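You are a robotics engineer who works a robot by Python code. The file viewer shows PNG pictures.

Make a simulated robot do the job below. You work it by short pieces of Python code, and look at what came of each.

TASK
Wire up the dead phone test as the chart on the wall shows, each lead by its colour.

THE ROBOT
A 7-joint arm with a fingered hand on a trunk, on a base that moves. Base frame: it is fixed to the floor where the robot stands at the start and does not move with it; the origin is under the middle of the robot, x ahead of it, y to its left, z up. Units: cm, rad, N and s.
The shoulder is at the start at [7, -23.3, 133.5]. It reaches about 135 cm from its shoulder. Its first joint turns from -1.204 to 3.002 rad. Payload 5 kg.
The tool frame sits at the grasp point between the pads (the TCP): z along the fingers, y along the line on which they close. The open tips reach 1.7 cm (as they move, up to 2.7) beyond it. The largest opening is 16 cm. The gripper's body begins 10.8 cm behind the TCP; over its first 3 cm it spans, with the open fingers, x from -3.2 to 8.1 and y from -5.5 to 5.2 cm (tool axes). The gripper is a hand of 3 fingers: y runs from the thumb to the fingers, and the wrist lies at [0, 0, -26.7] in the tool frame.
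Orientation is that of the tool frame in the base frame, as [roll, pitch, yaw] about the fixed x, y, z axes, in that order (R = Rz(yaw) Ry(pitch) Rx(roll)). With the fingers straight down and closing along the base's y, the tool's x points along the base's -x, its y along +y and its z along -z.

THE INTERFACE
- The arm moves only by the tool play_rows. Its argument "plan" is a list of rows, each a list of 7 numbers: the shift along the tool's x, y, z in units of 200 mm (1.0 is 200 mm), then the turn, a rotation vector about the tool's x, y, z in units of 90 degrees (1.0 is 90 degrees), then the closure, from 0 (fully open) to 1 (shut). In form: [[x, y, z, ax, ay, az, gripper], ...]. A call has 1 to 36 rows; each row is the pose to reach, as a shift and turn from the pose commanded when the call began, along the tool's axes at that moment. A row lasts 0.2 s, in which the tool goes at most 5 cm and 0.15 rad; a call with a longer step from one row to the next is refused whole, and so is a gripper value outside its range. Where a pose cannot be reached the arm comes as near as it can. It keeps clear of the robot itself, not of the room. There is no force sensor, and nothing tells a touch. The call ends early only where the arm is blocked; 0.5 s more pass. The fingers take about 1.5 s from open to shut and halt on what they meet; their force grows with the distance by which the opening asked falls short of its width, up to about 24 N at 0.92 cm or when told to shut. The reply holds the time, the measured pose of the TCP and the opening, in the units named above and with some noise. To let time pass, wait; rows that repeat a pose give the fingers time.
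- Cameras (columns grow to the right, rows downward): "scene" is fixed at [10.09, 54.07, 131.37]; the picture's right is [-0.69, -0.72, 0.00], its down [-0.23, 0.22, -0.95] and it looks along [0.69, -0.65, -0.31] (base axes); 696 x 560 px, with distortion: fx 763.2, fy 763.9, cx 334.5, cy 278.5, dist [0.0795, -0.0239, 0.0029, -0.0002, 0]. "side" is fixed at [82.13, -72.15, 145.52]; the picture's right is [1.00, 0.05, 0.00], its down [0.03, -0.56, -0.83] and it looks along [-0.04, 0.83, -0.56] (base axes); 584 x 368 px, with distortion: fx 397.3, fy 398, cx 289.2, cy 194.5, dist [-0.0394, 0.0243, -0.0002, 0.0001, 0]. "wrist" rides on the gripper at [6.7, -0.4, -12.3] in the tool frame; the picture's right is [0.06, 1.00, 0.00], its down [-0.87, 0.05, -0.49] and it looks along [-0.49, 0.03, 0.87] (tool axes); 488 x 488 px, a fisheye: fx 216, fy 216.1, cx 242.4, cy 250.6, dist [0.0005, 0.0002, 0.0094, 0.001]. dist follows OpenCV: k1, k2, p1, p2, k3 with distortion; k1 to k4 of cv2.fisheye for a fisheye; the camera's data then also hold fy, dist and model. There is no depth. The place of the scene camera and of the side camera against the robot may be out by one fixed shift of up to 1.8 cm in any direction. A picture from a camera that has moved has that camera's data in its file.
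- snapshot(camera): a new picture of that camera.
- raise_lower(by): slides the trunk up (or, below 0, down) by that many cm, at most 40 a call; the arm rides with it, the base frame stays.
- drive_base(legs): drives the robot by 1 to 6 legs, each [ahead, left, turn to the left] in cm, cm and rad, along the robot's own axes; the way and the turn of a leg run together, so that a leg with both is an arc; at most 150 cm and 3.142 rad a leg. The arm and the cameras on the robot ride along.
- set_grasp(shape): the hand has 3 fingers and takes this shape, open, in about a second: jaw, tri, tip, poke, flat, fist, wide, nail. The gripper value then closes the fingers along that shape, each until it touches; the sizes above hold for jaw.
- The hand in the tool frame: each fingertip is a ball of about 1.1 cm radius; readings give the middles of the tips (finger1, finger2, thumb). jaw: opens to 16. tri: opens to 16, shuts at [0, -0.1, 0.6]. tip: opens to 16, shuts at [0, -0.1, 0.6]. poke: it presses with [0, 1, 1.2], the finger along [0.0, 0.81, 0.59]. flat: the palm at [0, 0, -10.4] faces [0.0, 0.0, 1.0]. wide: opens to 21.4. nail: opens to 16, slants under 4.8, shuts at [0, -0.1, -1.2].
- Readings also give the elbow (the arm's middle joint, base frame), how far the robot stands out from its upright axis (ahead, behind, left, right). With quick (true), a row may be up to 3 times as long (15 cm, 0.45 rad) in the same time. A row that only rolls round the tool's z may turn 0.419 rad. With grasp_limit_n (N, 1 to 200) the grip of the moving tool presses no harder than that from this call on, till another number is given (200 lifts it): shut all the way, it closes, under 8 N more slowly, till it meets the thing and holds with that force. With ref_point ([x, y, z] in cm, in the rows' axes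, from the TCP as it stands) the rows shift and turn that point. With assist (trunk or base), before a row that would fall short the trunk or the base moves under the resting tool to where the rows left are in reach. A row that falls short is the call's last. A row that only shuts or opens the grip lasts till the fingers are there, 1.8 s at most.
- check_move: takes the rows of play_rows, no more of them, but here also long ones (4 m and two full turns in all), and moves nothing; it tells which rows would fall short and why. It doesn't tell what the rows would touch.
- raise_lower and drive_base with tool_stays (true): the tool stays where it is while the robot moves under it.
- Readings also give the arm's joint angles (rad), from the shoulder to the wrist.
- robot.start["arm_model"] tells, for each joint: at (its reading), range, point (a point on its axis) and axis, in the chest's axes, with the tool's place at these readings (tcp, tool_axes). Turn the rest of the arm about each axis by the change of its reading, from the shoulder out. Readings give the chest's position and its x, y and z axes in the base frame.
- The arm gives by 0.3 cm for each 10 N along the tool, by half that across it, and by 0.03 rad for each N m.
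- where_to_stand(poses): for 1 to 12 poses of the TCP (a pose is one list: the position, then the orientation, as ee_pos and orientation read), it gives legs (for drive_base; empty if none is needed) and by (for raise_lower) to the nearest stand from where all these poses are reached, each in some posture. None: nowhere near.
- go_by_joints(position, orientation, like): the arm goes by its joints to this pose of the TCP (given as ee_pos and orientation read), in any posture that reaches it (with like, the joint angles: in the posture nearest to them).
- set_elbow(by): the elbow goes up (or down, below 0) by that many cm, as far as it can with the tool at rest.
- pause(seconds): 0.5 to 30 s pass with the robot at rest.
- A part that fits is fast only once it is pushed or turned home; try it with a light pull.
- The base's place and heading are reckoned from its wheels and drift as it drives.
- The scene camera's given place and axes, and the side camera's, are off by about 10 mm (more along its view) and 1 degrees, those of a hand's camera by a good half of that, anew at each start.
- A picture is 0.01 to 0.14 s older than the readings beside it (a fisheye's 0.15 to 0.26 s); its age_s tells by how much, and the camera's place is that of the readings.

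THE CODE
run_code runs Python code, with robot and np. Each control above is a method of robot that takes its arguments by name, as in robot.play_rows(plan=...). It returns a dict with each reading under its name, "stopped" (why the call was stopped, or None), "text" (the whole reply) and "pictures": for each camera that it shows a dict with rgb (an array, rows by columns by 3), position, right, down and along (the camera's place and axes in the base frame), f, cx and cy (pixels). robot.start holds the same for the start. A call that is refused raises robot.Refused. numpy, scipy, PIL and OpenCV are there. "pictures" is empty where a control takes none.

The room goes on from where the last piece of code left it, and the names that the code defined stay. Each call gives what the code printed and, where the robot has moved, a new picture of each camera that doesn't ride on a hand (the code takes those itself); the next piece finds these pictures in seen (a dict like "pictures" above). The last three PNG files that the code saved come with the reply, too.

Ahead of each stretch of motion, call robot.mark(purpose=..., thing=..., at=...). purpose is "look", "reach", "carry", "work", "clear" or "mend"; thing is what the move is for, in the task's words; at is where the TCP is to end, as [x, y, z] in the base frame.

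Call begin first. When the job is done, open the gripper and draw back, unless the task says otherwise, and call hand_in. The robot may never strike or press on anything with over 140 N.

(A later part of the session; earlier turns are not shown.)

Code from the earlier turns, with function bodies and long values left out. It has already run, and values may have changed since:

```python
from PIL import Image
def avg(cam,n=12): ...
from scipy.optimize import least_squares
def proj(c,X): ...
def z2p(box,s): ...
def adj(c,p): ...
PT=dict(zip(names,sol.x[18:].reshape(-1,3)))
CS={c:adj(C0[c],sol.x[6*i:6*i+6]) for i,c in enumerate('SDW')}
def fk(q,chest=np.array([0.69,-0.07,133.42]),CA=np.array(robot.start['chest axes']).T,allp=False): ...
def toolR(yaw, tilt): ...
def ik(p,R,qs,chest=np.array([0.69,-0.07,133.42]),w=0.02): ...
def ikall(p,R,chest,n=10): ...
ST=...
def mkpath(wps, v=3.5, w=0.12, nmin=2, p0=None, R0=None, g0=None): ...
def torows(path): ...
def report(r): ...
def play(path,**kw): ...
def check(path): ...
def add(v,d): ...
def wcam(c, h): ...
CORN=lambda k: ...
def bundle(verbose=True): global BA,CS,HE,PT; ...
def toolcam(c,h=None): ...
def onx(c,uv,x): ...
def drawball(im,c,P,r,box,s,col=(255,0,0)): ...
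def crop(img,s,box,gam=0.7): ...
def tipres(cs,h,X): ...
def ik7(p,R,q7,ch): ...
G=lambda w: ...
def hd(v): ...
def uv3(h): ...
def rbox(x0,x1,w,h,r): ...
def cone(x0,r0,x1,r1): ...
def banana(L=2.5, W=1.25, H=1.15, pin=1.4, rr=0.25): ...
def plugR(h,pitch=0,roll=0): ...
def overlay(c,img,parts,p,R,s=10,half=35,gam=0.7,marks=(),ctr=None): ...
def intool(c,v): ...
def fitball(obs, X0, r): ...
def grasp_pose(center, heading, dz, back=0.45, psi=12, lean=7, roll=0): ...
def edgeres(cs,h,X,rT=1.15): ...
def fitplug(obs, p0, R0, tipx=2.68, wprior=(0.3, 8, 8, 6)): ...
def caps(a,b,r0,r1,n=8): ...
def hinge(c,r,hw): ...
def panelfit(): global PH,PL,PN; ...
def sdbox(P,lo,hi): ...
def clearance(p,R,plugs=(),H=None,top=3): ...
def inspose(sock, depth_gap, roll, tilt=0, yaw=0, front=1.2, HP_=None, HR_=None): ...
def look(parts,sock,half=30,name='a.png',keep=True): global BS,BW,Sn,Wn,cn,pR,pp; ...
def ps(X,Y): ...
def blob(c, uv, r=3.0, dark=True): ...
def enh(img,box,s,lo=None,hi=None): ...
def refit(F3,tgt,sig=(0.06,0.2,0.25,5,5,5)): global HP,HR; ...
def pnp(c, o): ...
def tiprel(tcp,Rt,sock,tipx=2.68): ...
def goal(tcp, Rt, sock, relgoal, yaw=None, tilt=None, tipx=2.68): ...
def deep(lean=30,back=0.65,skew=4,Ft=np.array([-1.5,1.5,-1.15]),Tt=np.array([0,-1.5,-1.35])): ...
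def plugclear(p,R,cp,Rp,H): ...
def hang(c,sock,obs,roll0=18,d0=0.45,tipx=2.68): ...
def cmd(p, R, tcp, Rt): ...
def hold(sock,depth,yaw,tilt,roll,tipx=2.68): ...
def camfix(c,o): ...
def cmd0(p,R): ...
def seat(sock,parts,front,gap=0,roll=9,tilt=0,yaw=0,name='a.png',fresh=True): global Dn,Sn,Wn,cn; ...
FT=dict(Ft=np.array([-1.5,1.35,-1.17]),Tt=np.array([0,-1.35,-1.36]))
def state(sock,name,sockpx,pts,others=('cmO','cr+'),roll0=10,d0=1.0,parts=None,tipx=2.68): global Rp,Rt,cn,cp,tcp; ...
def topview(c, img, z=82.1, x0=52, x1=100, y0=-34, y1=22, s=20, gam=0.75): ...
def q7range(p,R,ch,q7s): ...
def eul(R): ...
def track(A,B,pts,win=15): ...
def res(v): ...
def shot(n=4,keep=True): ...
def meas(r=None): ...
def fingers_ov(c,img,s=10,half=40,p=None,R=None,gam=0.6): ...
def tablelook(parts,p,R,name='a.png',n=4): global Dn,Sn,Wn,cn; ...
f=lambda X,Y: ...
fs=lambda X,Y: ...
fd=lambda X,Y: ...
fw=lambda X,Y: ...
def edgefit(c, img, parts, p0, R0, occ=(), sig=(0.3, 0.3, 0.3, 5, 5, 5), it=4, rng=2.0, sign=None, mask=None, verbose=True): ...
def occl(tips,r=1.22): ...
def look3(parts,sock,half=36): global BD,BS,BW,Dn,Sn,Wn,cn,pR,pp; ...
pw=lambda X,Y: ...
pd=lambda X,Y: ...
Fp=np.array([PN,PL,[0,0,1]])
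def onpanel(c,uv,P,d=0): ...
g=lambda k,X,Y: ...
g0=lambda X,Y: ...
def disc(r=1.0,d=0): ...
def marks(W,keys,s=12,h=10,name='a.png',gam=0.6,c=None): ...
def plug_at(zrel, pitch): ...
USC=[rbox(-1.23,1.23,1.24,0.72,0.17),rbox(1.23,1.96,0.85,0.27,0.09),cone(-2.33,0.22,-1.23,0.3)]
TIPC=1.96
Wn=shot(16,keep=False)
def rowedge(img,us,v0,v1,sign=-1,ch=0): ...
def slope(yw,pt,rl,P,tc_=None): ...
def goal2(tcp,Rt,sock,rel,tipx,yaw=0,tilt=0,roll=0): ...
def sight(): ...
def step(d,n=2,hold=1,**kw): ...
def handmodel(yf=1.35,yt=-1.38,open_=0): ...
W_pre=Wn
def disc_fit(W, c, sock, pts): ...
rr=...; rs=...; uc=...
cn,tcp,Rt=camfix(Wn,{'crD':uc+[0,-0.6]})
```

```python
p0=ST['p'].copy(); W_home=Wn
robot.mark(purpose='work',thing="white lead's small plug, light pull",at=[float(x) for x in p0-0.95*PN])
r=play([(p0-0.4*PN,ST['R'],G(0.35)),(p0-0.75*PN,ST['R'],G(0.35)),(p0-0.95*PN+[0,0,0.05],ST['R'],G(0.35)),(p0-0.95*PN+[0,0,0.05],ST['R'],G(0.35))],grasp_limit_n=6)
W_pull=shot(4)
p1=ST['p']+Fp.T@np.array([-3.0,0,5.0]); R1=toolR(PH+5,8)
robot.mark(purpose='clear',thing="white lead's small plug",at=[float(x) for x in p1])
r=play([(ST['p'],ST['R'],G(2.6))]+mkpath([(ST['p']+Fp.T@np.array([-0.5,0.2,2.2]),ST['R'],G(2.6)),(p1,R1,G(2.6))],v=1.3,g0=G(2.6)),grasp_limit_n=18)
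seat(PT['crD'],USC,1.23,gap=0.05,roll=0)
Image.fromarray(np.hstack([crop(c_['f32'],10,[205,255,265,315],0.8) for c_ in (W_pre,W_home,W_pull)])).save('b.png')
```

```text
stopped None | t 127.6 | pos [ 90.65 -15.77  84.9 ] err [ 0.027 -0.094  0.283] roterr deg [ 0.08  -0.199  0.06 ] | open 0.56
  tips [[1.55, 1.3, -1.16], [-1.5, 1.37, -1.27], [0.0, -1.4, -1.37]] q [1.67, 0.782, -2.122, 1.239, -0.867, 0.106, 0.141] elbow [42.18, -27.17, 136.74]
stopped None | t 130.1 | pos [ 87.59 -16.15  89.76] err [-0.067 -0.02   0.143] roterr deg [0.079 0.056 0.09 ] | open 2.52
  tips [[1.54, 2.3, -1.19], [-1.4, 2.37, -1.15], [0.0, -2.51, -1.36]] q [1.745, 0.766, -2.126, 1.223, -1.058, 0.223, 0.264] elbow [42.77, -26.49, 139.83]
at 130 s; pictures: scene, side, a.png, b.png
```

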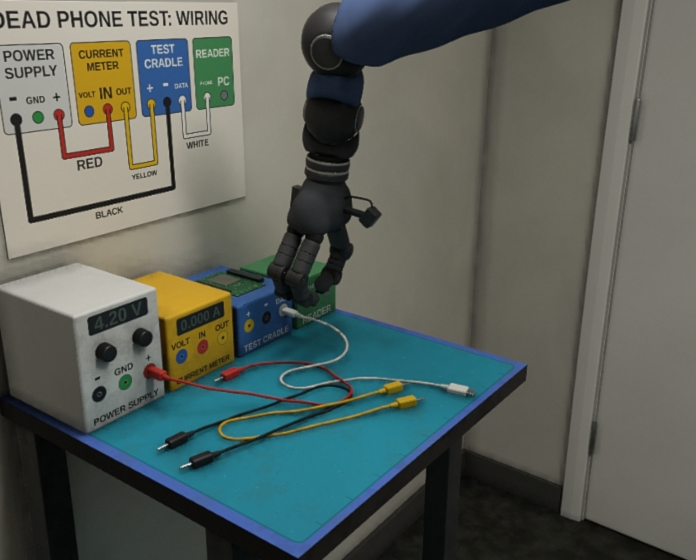

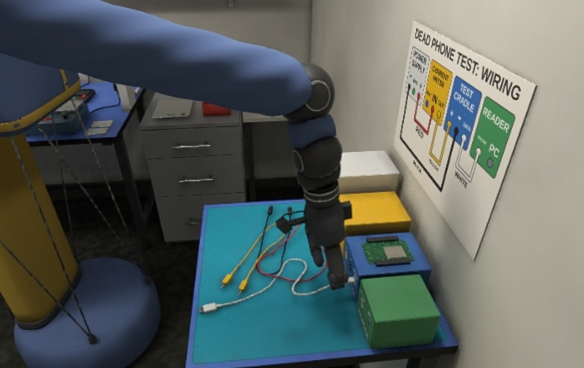

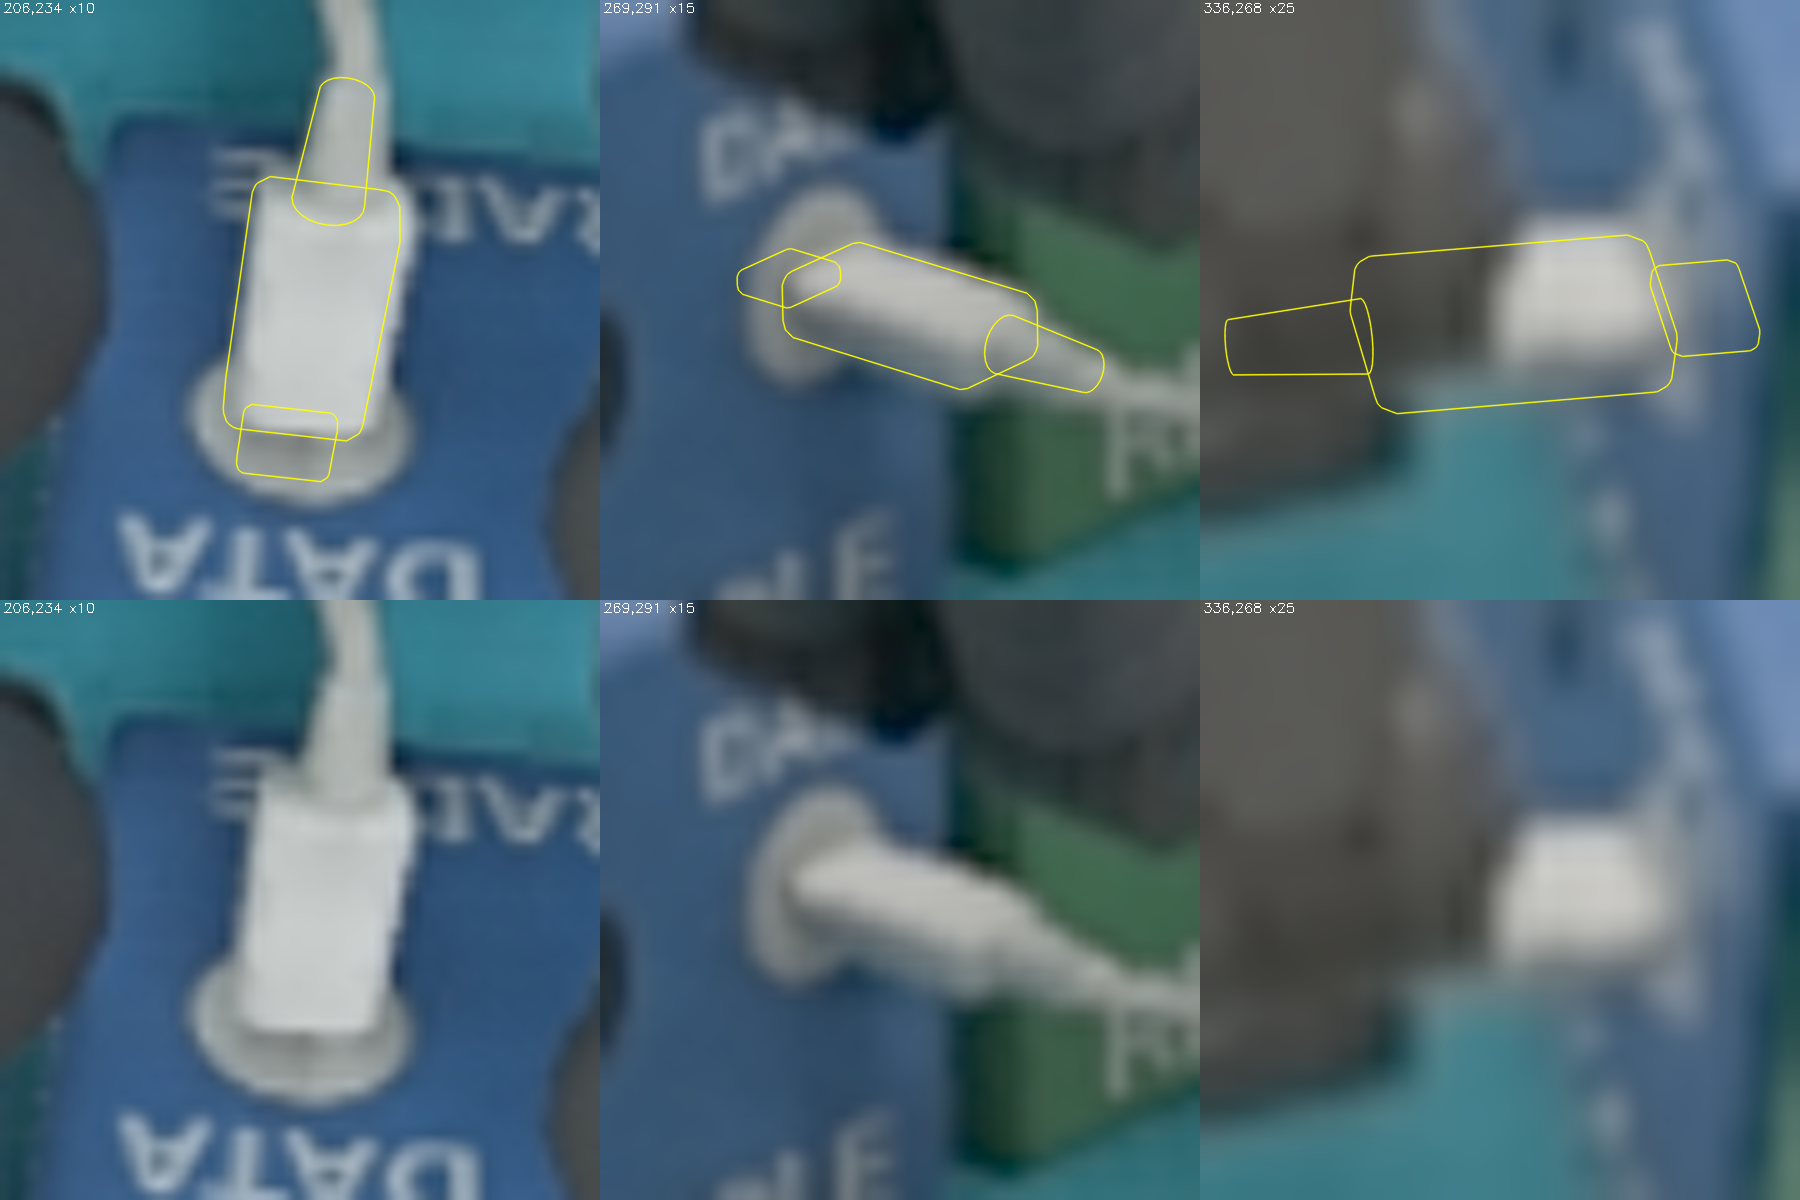

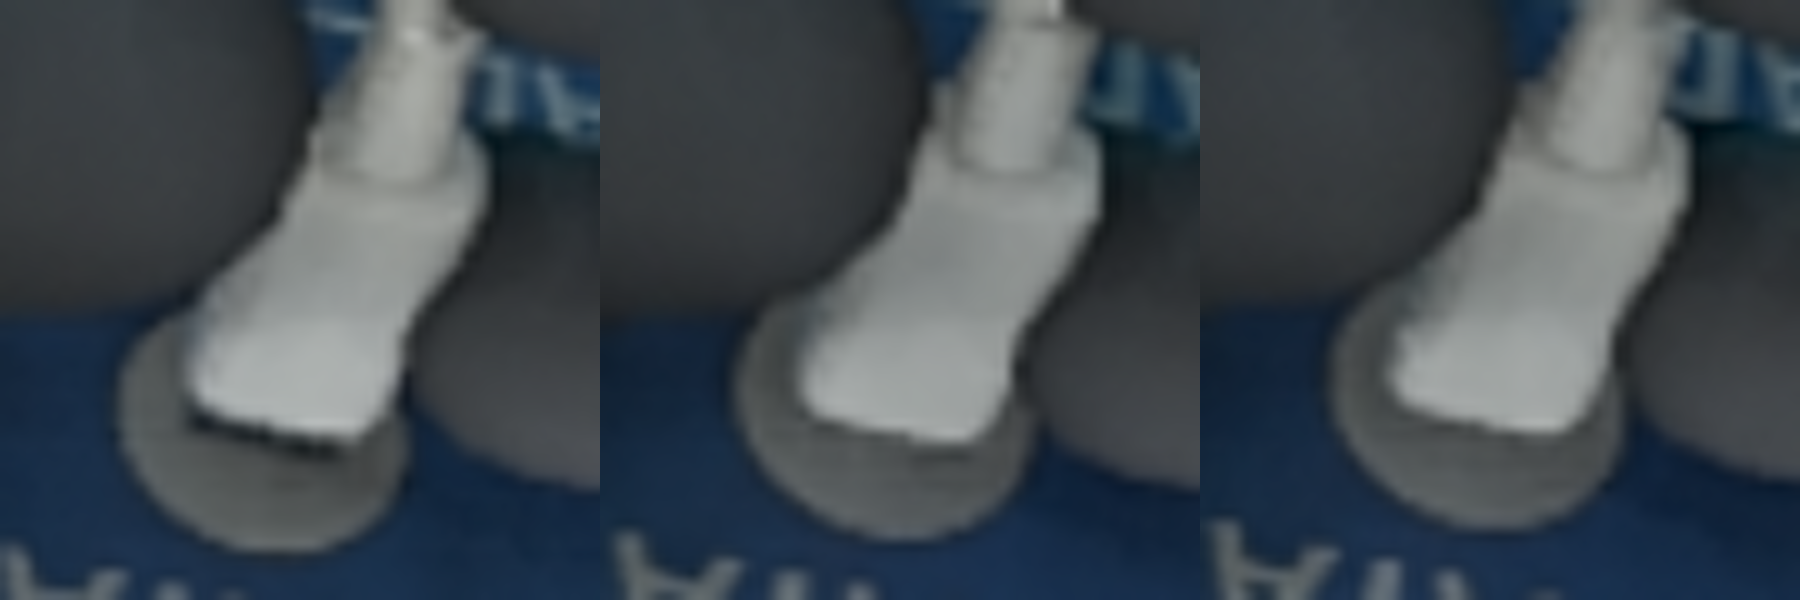

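```python
S0=avg('scene',12); D0=avg('side',12)
Image.fromarray(topview(CS['S'],S0['f32'])).save('t1.png')
USA=[rbox(-1.23,1.23,1.62,0.82,0.14),rbox(1.23,2.2,1.2,0.45,0.04),cone(-2.33,0.22,-1.23,0.3)]; TIPA=2.2
pA=np.array([63.4,-20.7,82.35]); RA=plugR(-162)
for it in range(2):
    pA,RA=edgefit(CS['D'],D0['f32'],USA[:1],pA,RA,sig=(0.5,0.5,0.01,0.1,0.1,10),rng=2.5-it)
print(pA,hd(RA[:,0]))
a=np.hstack([overlay(CS['S'],S0['f32'],USA,pA,RA,16,24,1),overlay(CS['D'],D0['f32'],USA,pA,RA,24,16,1)])
Image.fromarray(a).save('a.png')
```

```text
edge fit change [-0.6  -0.44 -0.    0.    0.    2.49] n 65 rms px 0.48 mean 0.36
edge fit change [-0.   -0.01 -0.    0.    0.    0.24] n 65 rms px 0.48 mean 0.36
[ 63.836 -20.09   82.35 ] -159.27743371741897
at 130 s; pictures: t1.png, a.png
```

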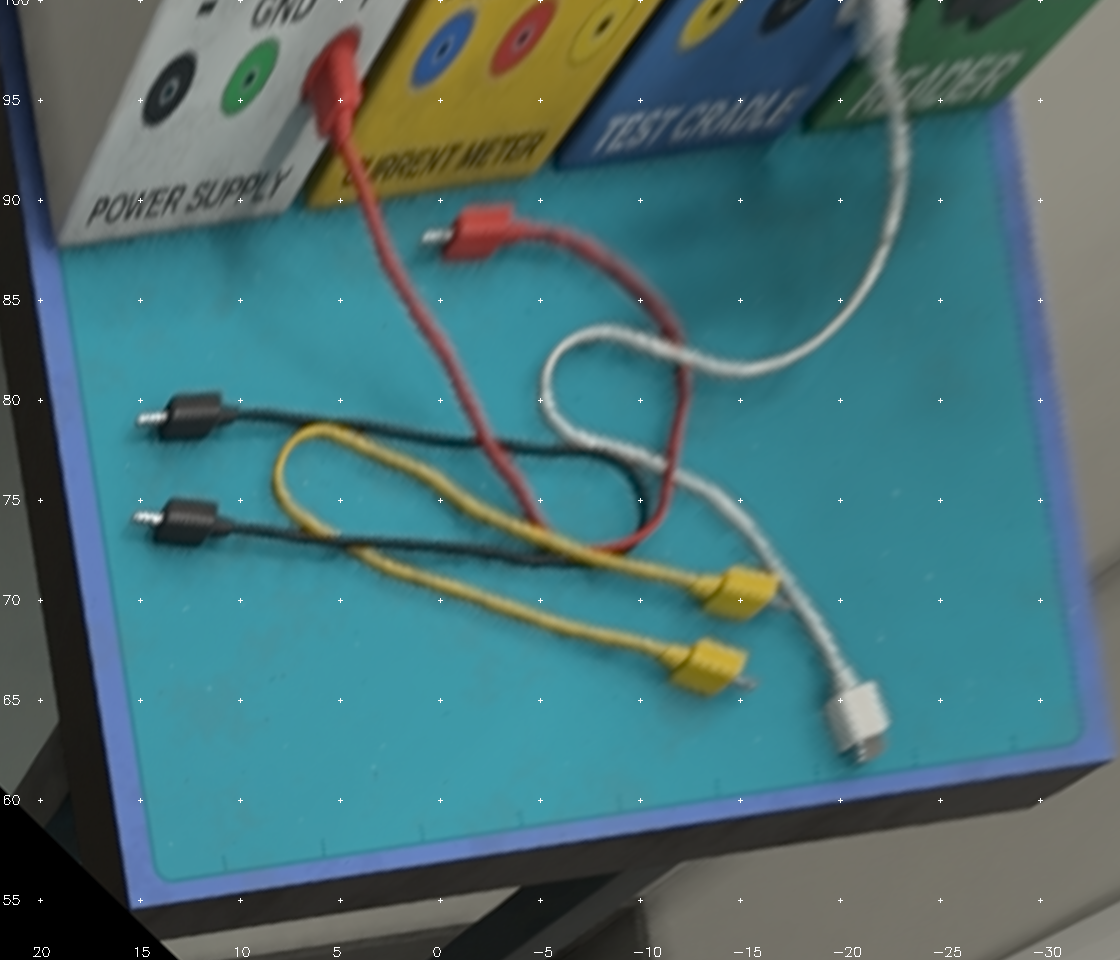

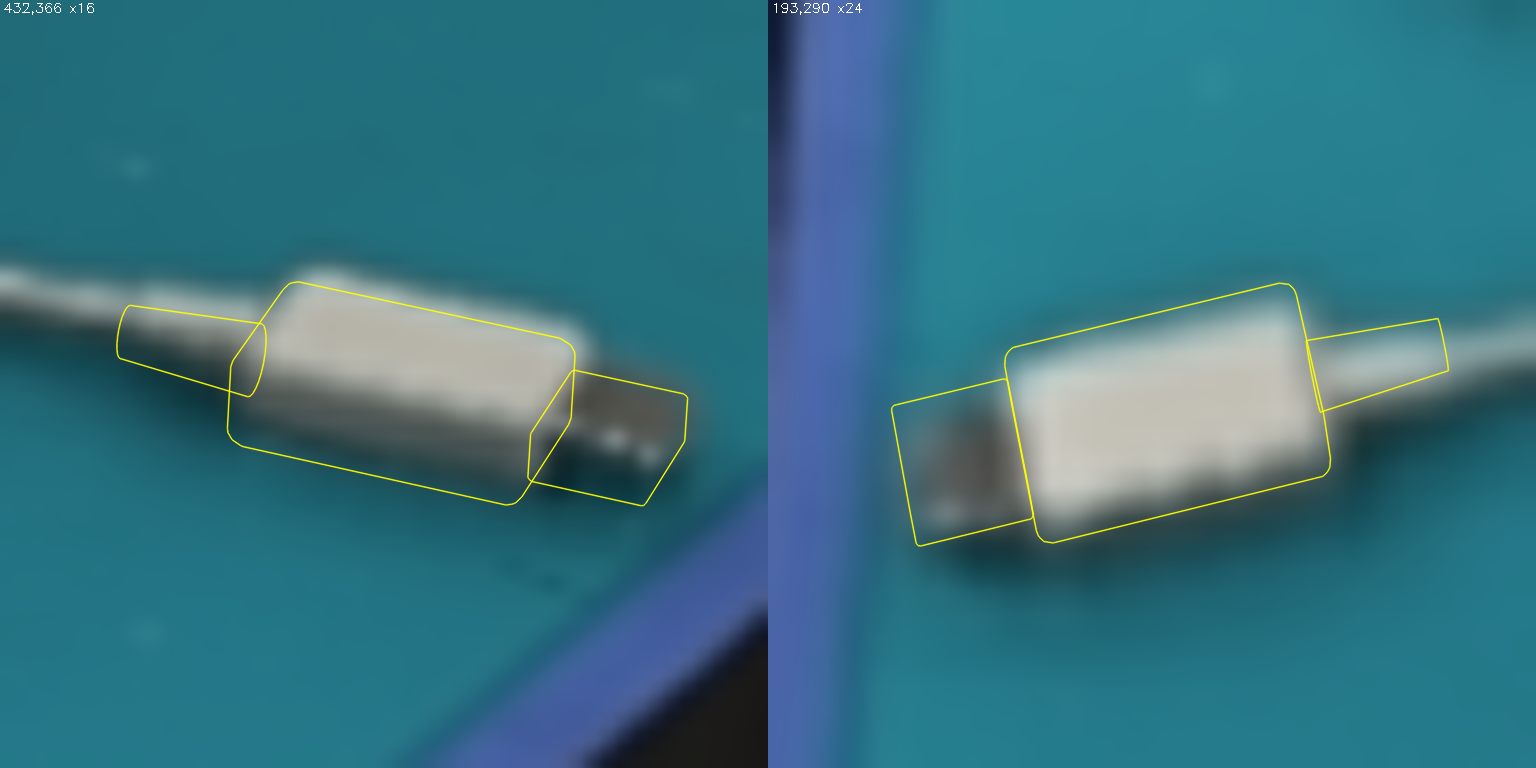

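```python
pA=np.array([63.85,-20.3,82.35]); hA=-159.3; RA=plugR(hA)
for psi in(12,18):
    ph,Rh=grasp_pose(pA+[-0.1,-0.1,0],hA,2.6,back=0.45,psi=psi,lean=0,roll=1.5); pg,Rg=grasp_pose(pA+[-0.1,-0.1,0],hA,0,back=0.45,psi=psi,lean=0,roll=1.5)
    path=mkpath([(np.array([77,-19,91]),toolR(-60,4),G(2.6)),(ph+[0,0,1],Rh,G(2.6)),(pg,Rg,G(2.6))],w=0.125); print(len(path)); check(path)
for rl in(0,8,15):
    HP,HR=deep(15,0.78,16,**FT); H=handmodel(1.55,-1.58)
    print(rl,clearance(*hold(PT['rdP'],1.0,0,0,rl,TIPA),plugs=('crD',),H=H),clearance(*hold(PT['rdP'],0.3,0,0,rl,TIPA),plugs=('crD',),H=handmodel(1.55,-1.58,0.6),top=1))
```

```text
28
would fall short: row 26, 27, 28 (row 26: joint 5, 7 at its end (1 is at the shoulder); short by 0.4 cm and 0.07 rad; another posture of the arm reaches the last pose; with assist the robot looks for a place from which the rows are in reach)
fingertips at the last pose, as now bent (base frame): [[67.5, -21.3, 83.3], [65.0, -23.0, 83.3], [63.6, -18.1, 83.2]]
27
every row is in reach
fingertips at the last pose, as now bent (base frame): [[67.6, -21.0, 83.2], [65.2, -22.9, 83.3], [63.4, -18.2, 83.2]]
0 [(0.14, 'Fmid', 'plug crD'), (0.26, 'Tmid', 'rd'), (0.4, 'Fdist', 'plug crD')] [(-0.23, 'Fmid', 'plug crD')]
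8 [(0.26, 'Tmid', 'rd'), (0.41, 'Tprox', 'rd'), (0.43, 'Fdist', 'rd')] [(0.17, 'Fmid', 'plug crD')]
15 [(0.26, 'Tmid', 'rd'), (0.43, 'Fdist', 'rd'), (0.45, 'Tprox', 'rd')] [(0.63, 'Fmid', 'plug crD')]
at 130 s; pictures: scene, side
```

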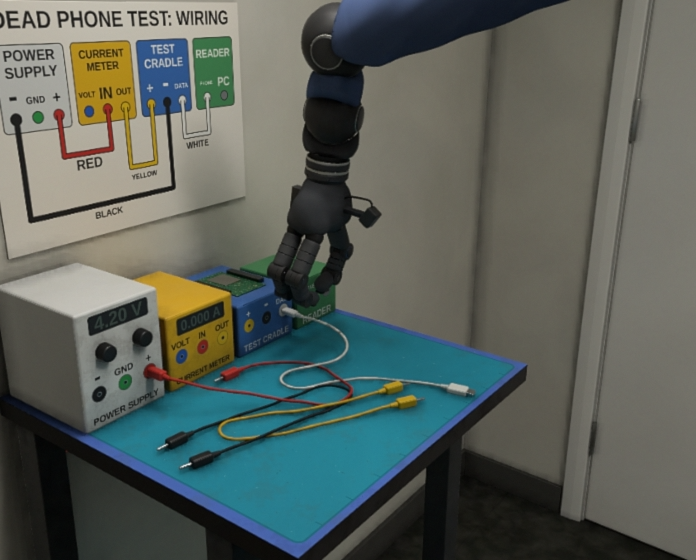

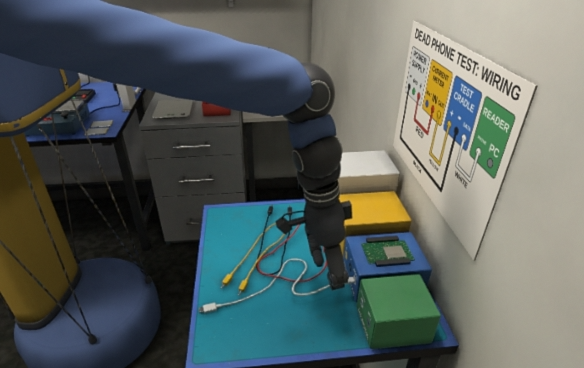

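```python
ph,Rh=grasp_pose(pA+[-0.1,-0.1,0],hA,2.6,back=0.45,psi=19,lean=0,roll=1.5)
robot.mark(purpose='reach',thing="white lead's large plug",at=[float(x) for x in ph])
r=play(mkpath([(np.array([77,-19,91]),toolR(-60,4),G(2.6)),(ph+[0.6,0,1.6],toolR(hA+30,0),G(2.6)),(ph,Rh,G(2.6))],w=0.125))
tablelook(USA,pA,RA)
def tablefit(parts,p,R,sig=(0.4,0.4,0.005,0.1,0.1,8),name='b.png',sign=None):
    global cn
    cn=wcam(Wn,HE); occ=[(Wn['tcp']+Wn['Rt']@o,r_) for o,r_ in occl(Wn['tips'])]
    for rng in(3.5,1.8): p,R=edgefit(cn,Wn['f32'],parts,p,R,occ,sig=sig,rng=rng,it=3,sign=sign)
    print('plug',p,'heading',round(hd(R[:,0]),1),'offset',Wn['tcp']-ST['p']); Image.fromarray(overlay(cn,Wn['f32'],parts,p,R,10,40,0.8)).save(name); return p,R
pA2,RA2=tablefit(USA,pA,RA)
```

```text
stopped None | t 136.5 | pos [ 64.73 -19.96  84.57] err [-0.029 -0.169  0.096] roterr deg [ 0.209 -0.238  0.012] | open 2.52
  tips [[1.54, 2.3, -1.19], [-1.4, 2.37, -1.15], [0.0, -2.51, -1.36]] q [1.585, 1.108, -1.878, 1.691, -1.278, -0.059, 3.026] elbow [28.43, -38.45, 133.94]
tcp [ 64.839 -19.868  84.712] tips (B,F,T) in plug frame [array([-3.28,  1.6 ,  3.6 ]), array([-0.52,  2.62,  3.57]), array([-0.26, -2.46,  3.67])]
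edge fit change [-0.03  0.09  0.   -0.   -0.01 -0.71] n 153 rms px 0.31 mean -0.14
edge fit change [-0.   -0.    0.   -0.   -0.01 -0.  ] n 153 rms px 0.31 mean -0.14
plug [ 63.907 -20.372  82.351] heading -160.0 offset [ 0.08  -0.077  0.238]
at 136 s; pictures: scene, side, a.png, b.png
```

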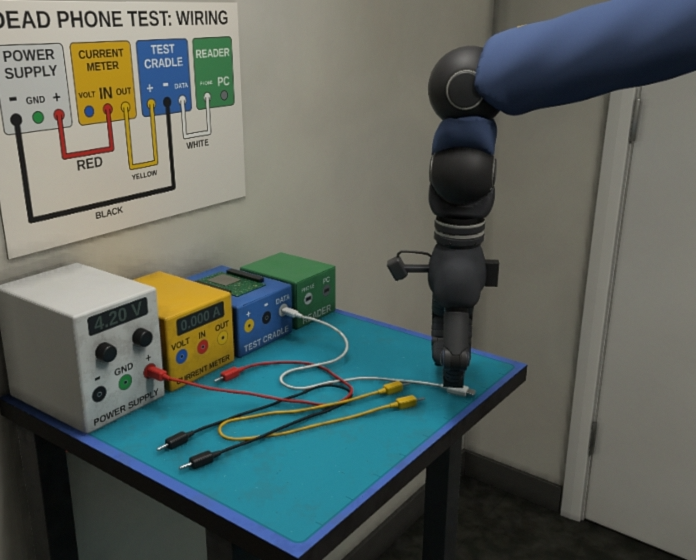

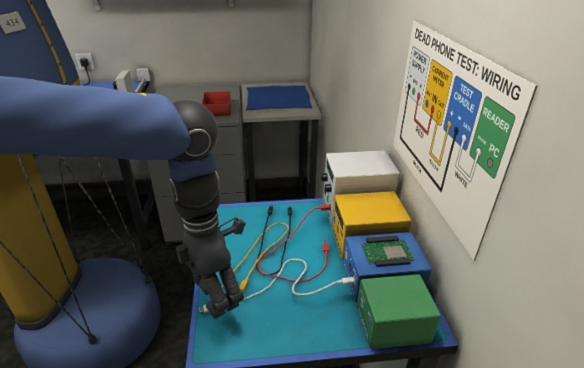

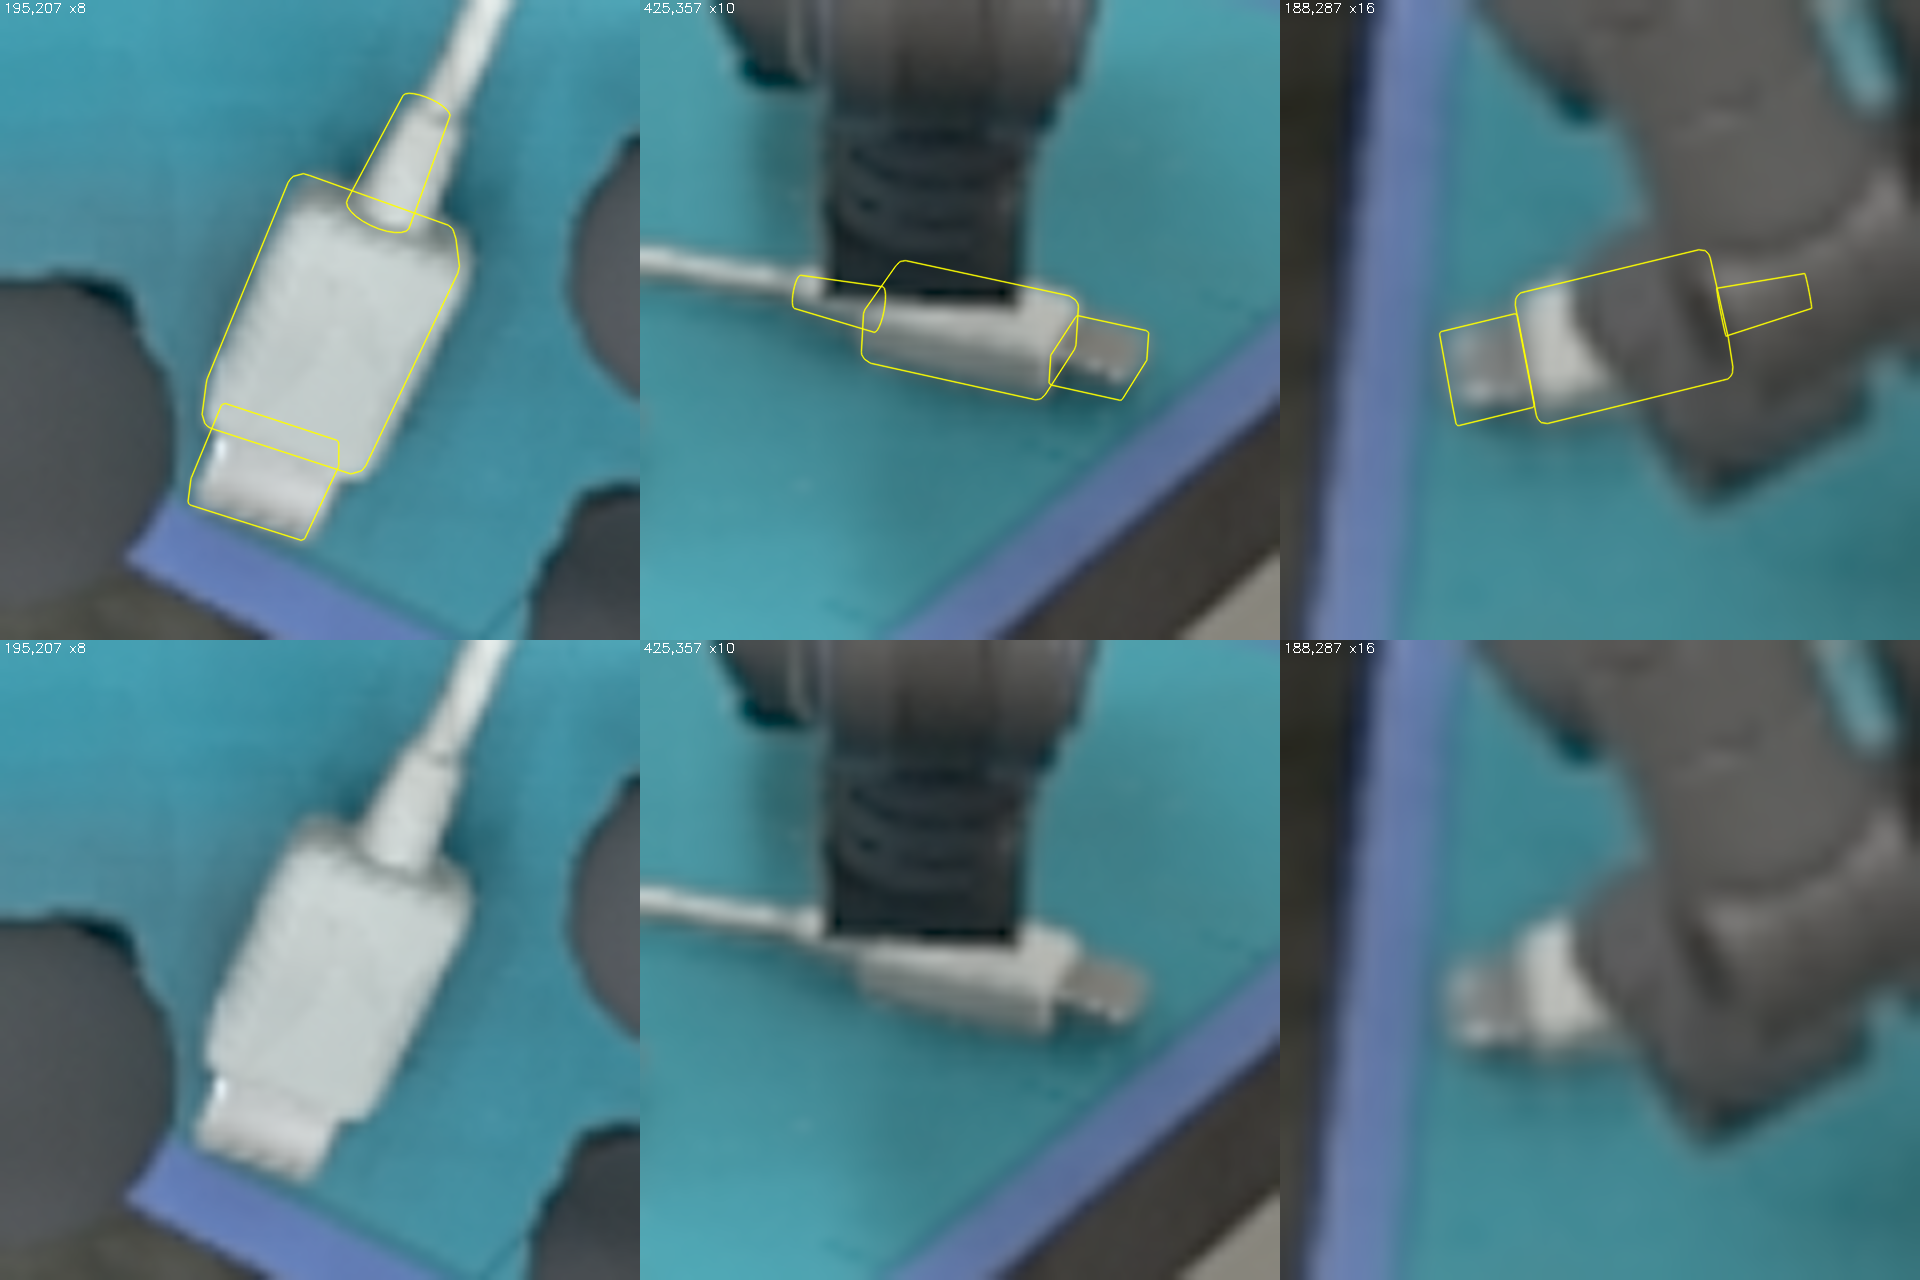

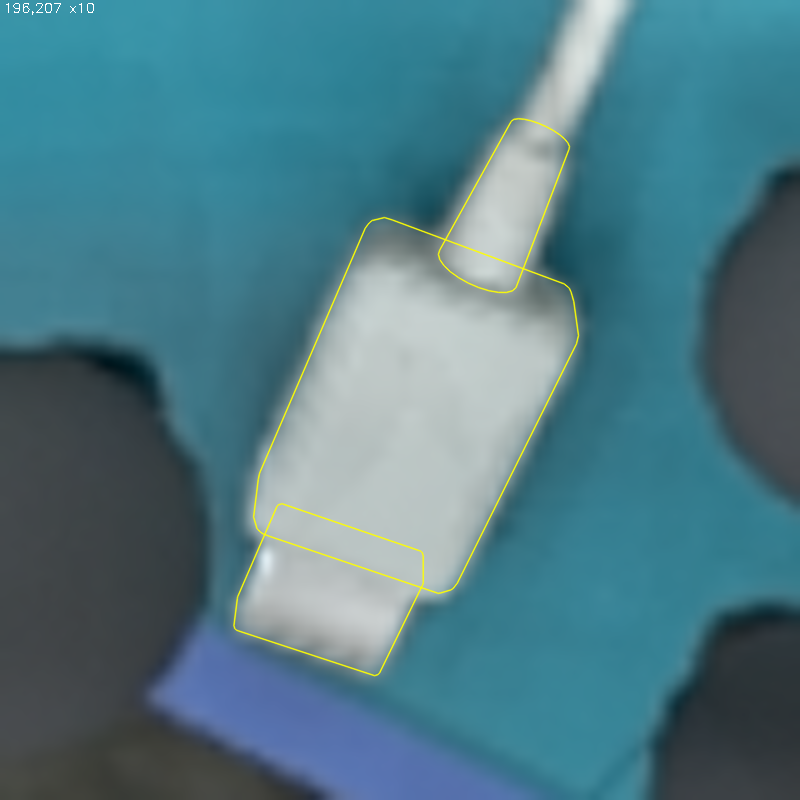

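```python
pA,RA=pA2,RA2; hA=hd(RA[:,0]); off=Wn['tcp']-ST['p']; off[2]=0
pg,Rg=grasp_pose(pA-off,hA,-0.13,back=0.5,psi=19.7,lean=-0.5,roll=1.5)
robot.mark(purpose='reach',thing="white lead's large plug",at=[float(x) for x in pg])
r=play(mkpath([(pg+[0,0,1.2],Rg,G(2.6)),(pg,Rg,G(2.6))],v=0.8))
tablelook(USA,pA,RA)
pA2,RA2=tablefit(USA,pA,RA); print('tips',[(RA2.T@(Wn['tcp']+Wn['Rt']@t-pA2)).round(2) for t in Wn['tips']])
```

```text
stopped None | t 137.7 | pos [ 64.99 -19.76  81.85] err [ 0.095 -0.089  0.1  ] roterr deg [0.133 0.288 0.008] | open 2.55
  tips [[1.54, 2.3, -1.19], [-1.4, 2.37, -1.15], [0.0, -2.51, -1.36]] q [1.543, 1.094, -1.88, 1.667, -1.239, -0.075, 3.016] elbow [29.05, -37.82, 132.31]
tcp [ 64.907 -19.707  81.945] tips (B,F,T) in plug frame [array([-3.39,  1.34,  0.83]), array([-0.64,  2.4 ,  0.8 ]), array([-0.31, -2.67,  0.9 ])]
edge fit change [-0.09 -0.1  -0.    0.    0.07  0.13] n 160 rms px 0.44 mean 0.22
edge fit change [ 0.    0.   -0.    0.    0.07  0.02] n 159 rms px 0.44 mean 0.22
plug [ 63.958 -20.251  82.347] heading -159.9 offset [ 0.013 -0.036  0.195]
tips [array([-3.3 ,  1.44,  0.83]), array([-0.55,  2.49,  0.8 ]), array([-0.23, -2.58,  0.9 ])]
at 138 s; pictures: scene, side, a.png, b.png
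```

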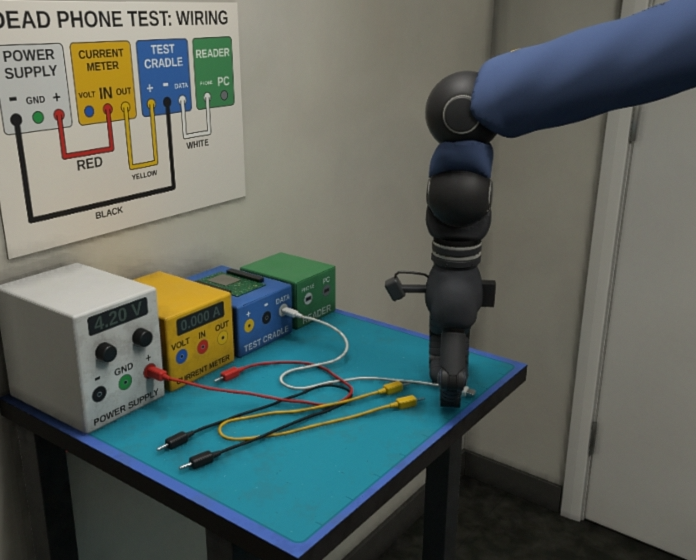

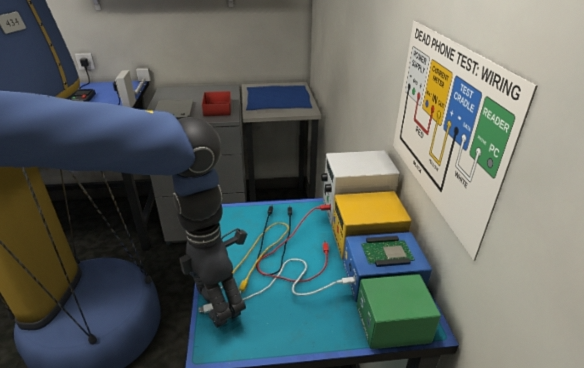

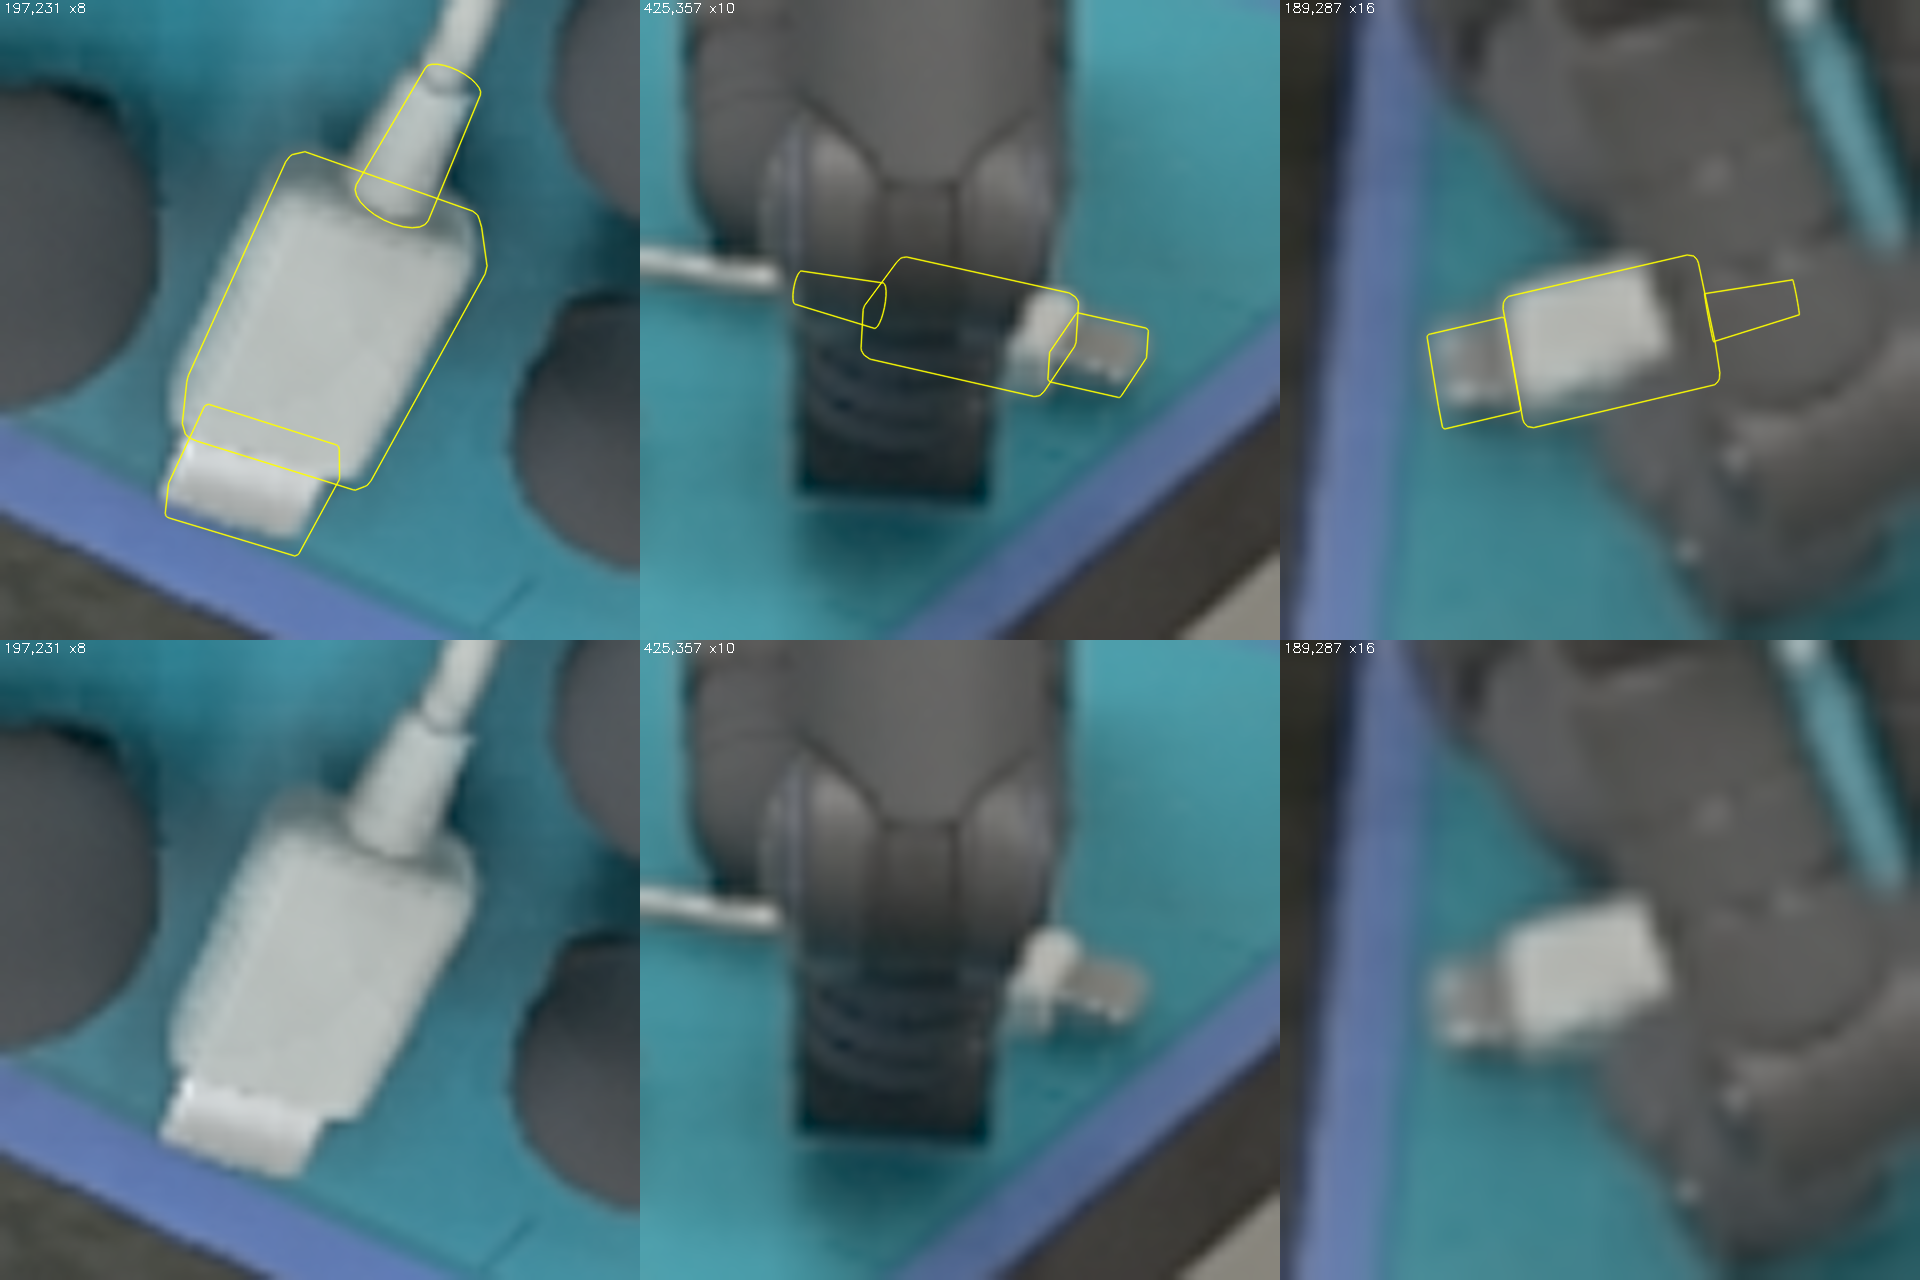

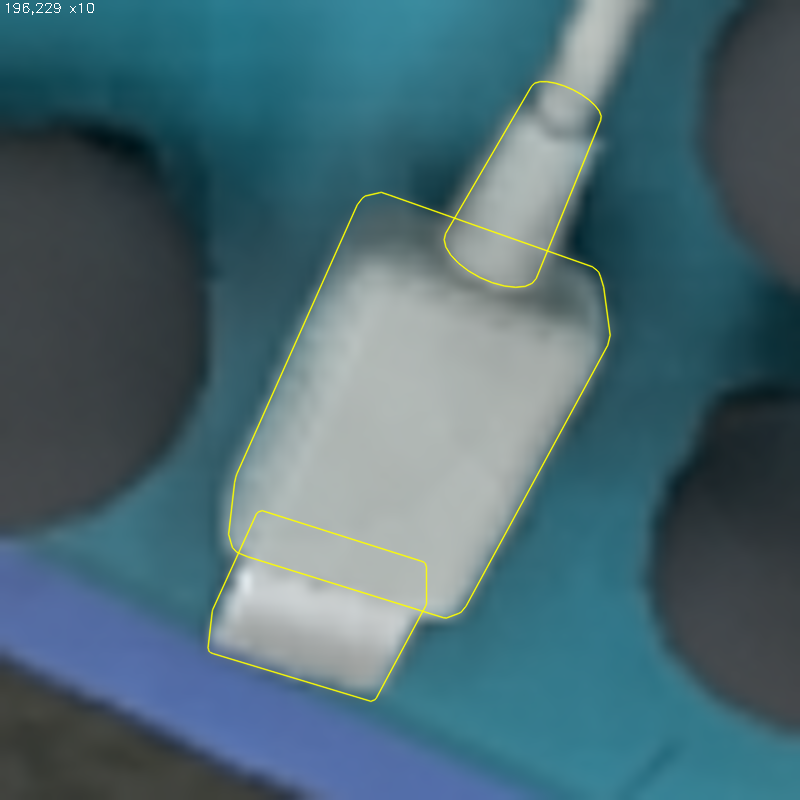

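```python
USA=[rbox(-1.23,1.23,1.62,0.82,0.14),rbox(1.23,2.14,1.18,0.45,0.06),cone(-2.3,0.22,-1.23,0.3)]; TIPA=2.14
pA,RA=pA2,RA2; W_open=Wn
p1=ST['p']+[0,0,-0.08]-0.1*uv3(hA)
r=play([(p1,ST['R'],G(w)) for w in (1.9,1.3,0.8,0.8)],grasp_limit_n=18)
W_closed=shot(4); print(W_closed['tips'])
HP=W_open['Rt'].T@(pA-W_open['tcp']); HR=W_open['Rt'].T@RA; print(HP,HR[:,0])
Image.fromarray(np.hstack([crop(c_['f32'],10,[195,225,280,315],0.8) for c_ in (W_open,W_closed)])).save('b.png')
```

```text
stopped None | t 139.5 | pos [ 64.97 -19.73  81.84] err [-0.019 -0.093  0.17 ] roterr deg [0.133 0.288 0.008] | open 1.05
  tips [[1.49, 1.4, -1.23], [-1.47, 1.7, -1.22], [-0.06, -1.61, -1.39]] q [1.541, 1.094, -1.878, 1.667, -1.239, -0.075, 3.018] elbow [28.87, -38.0, 132.58]
[[ 1.49  1.4  -1.23]
 [-1.47  1.7  -1.22]
 [-0.06 -1.61 -1.39]]
[-1.079 -0.18  -0.403] [-0.942 -0.335 -0.003]
at 139 s; pictures: scene, side, b.png
```

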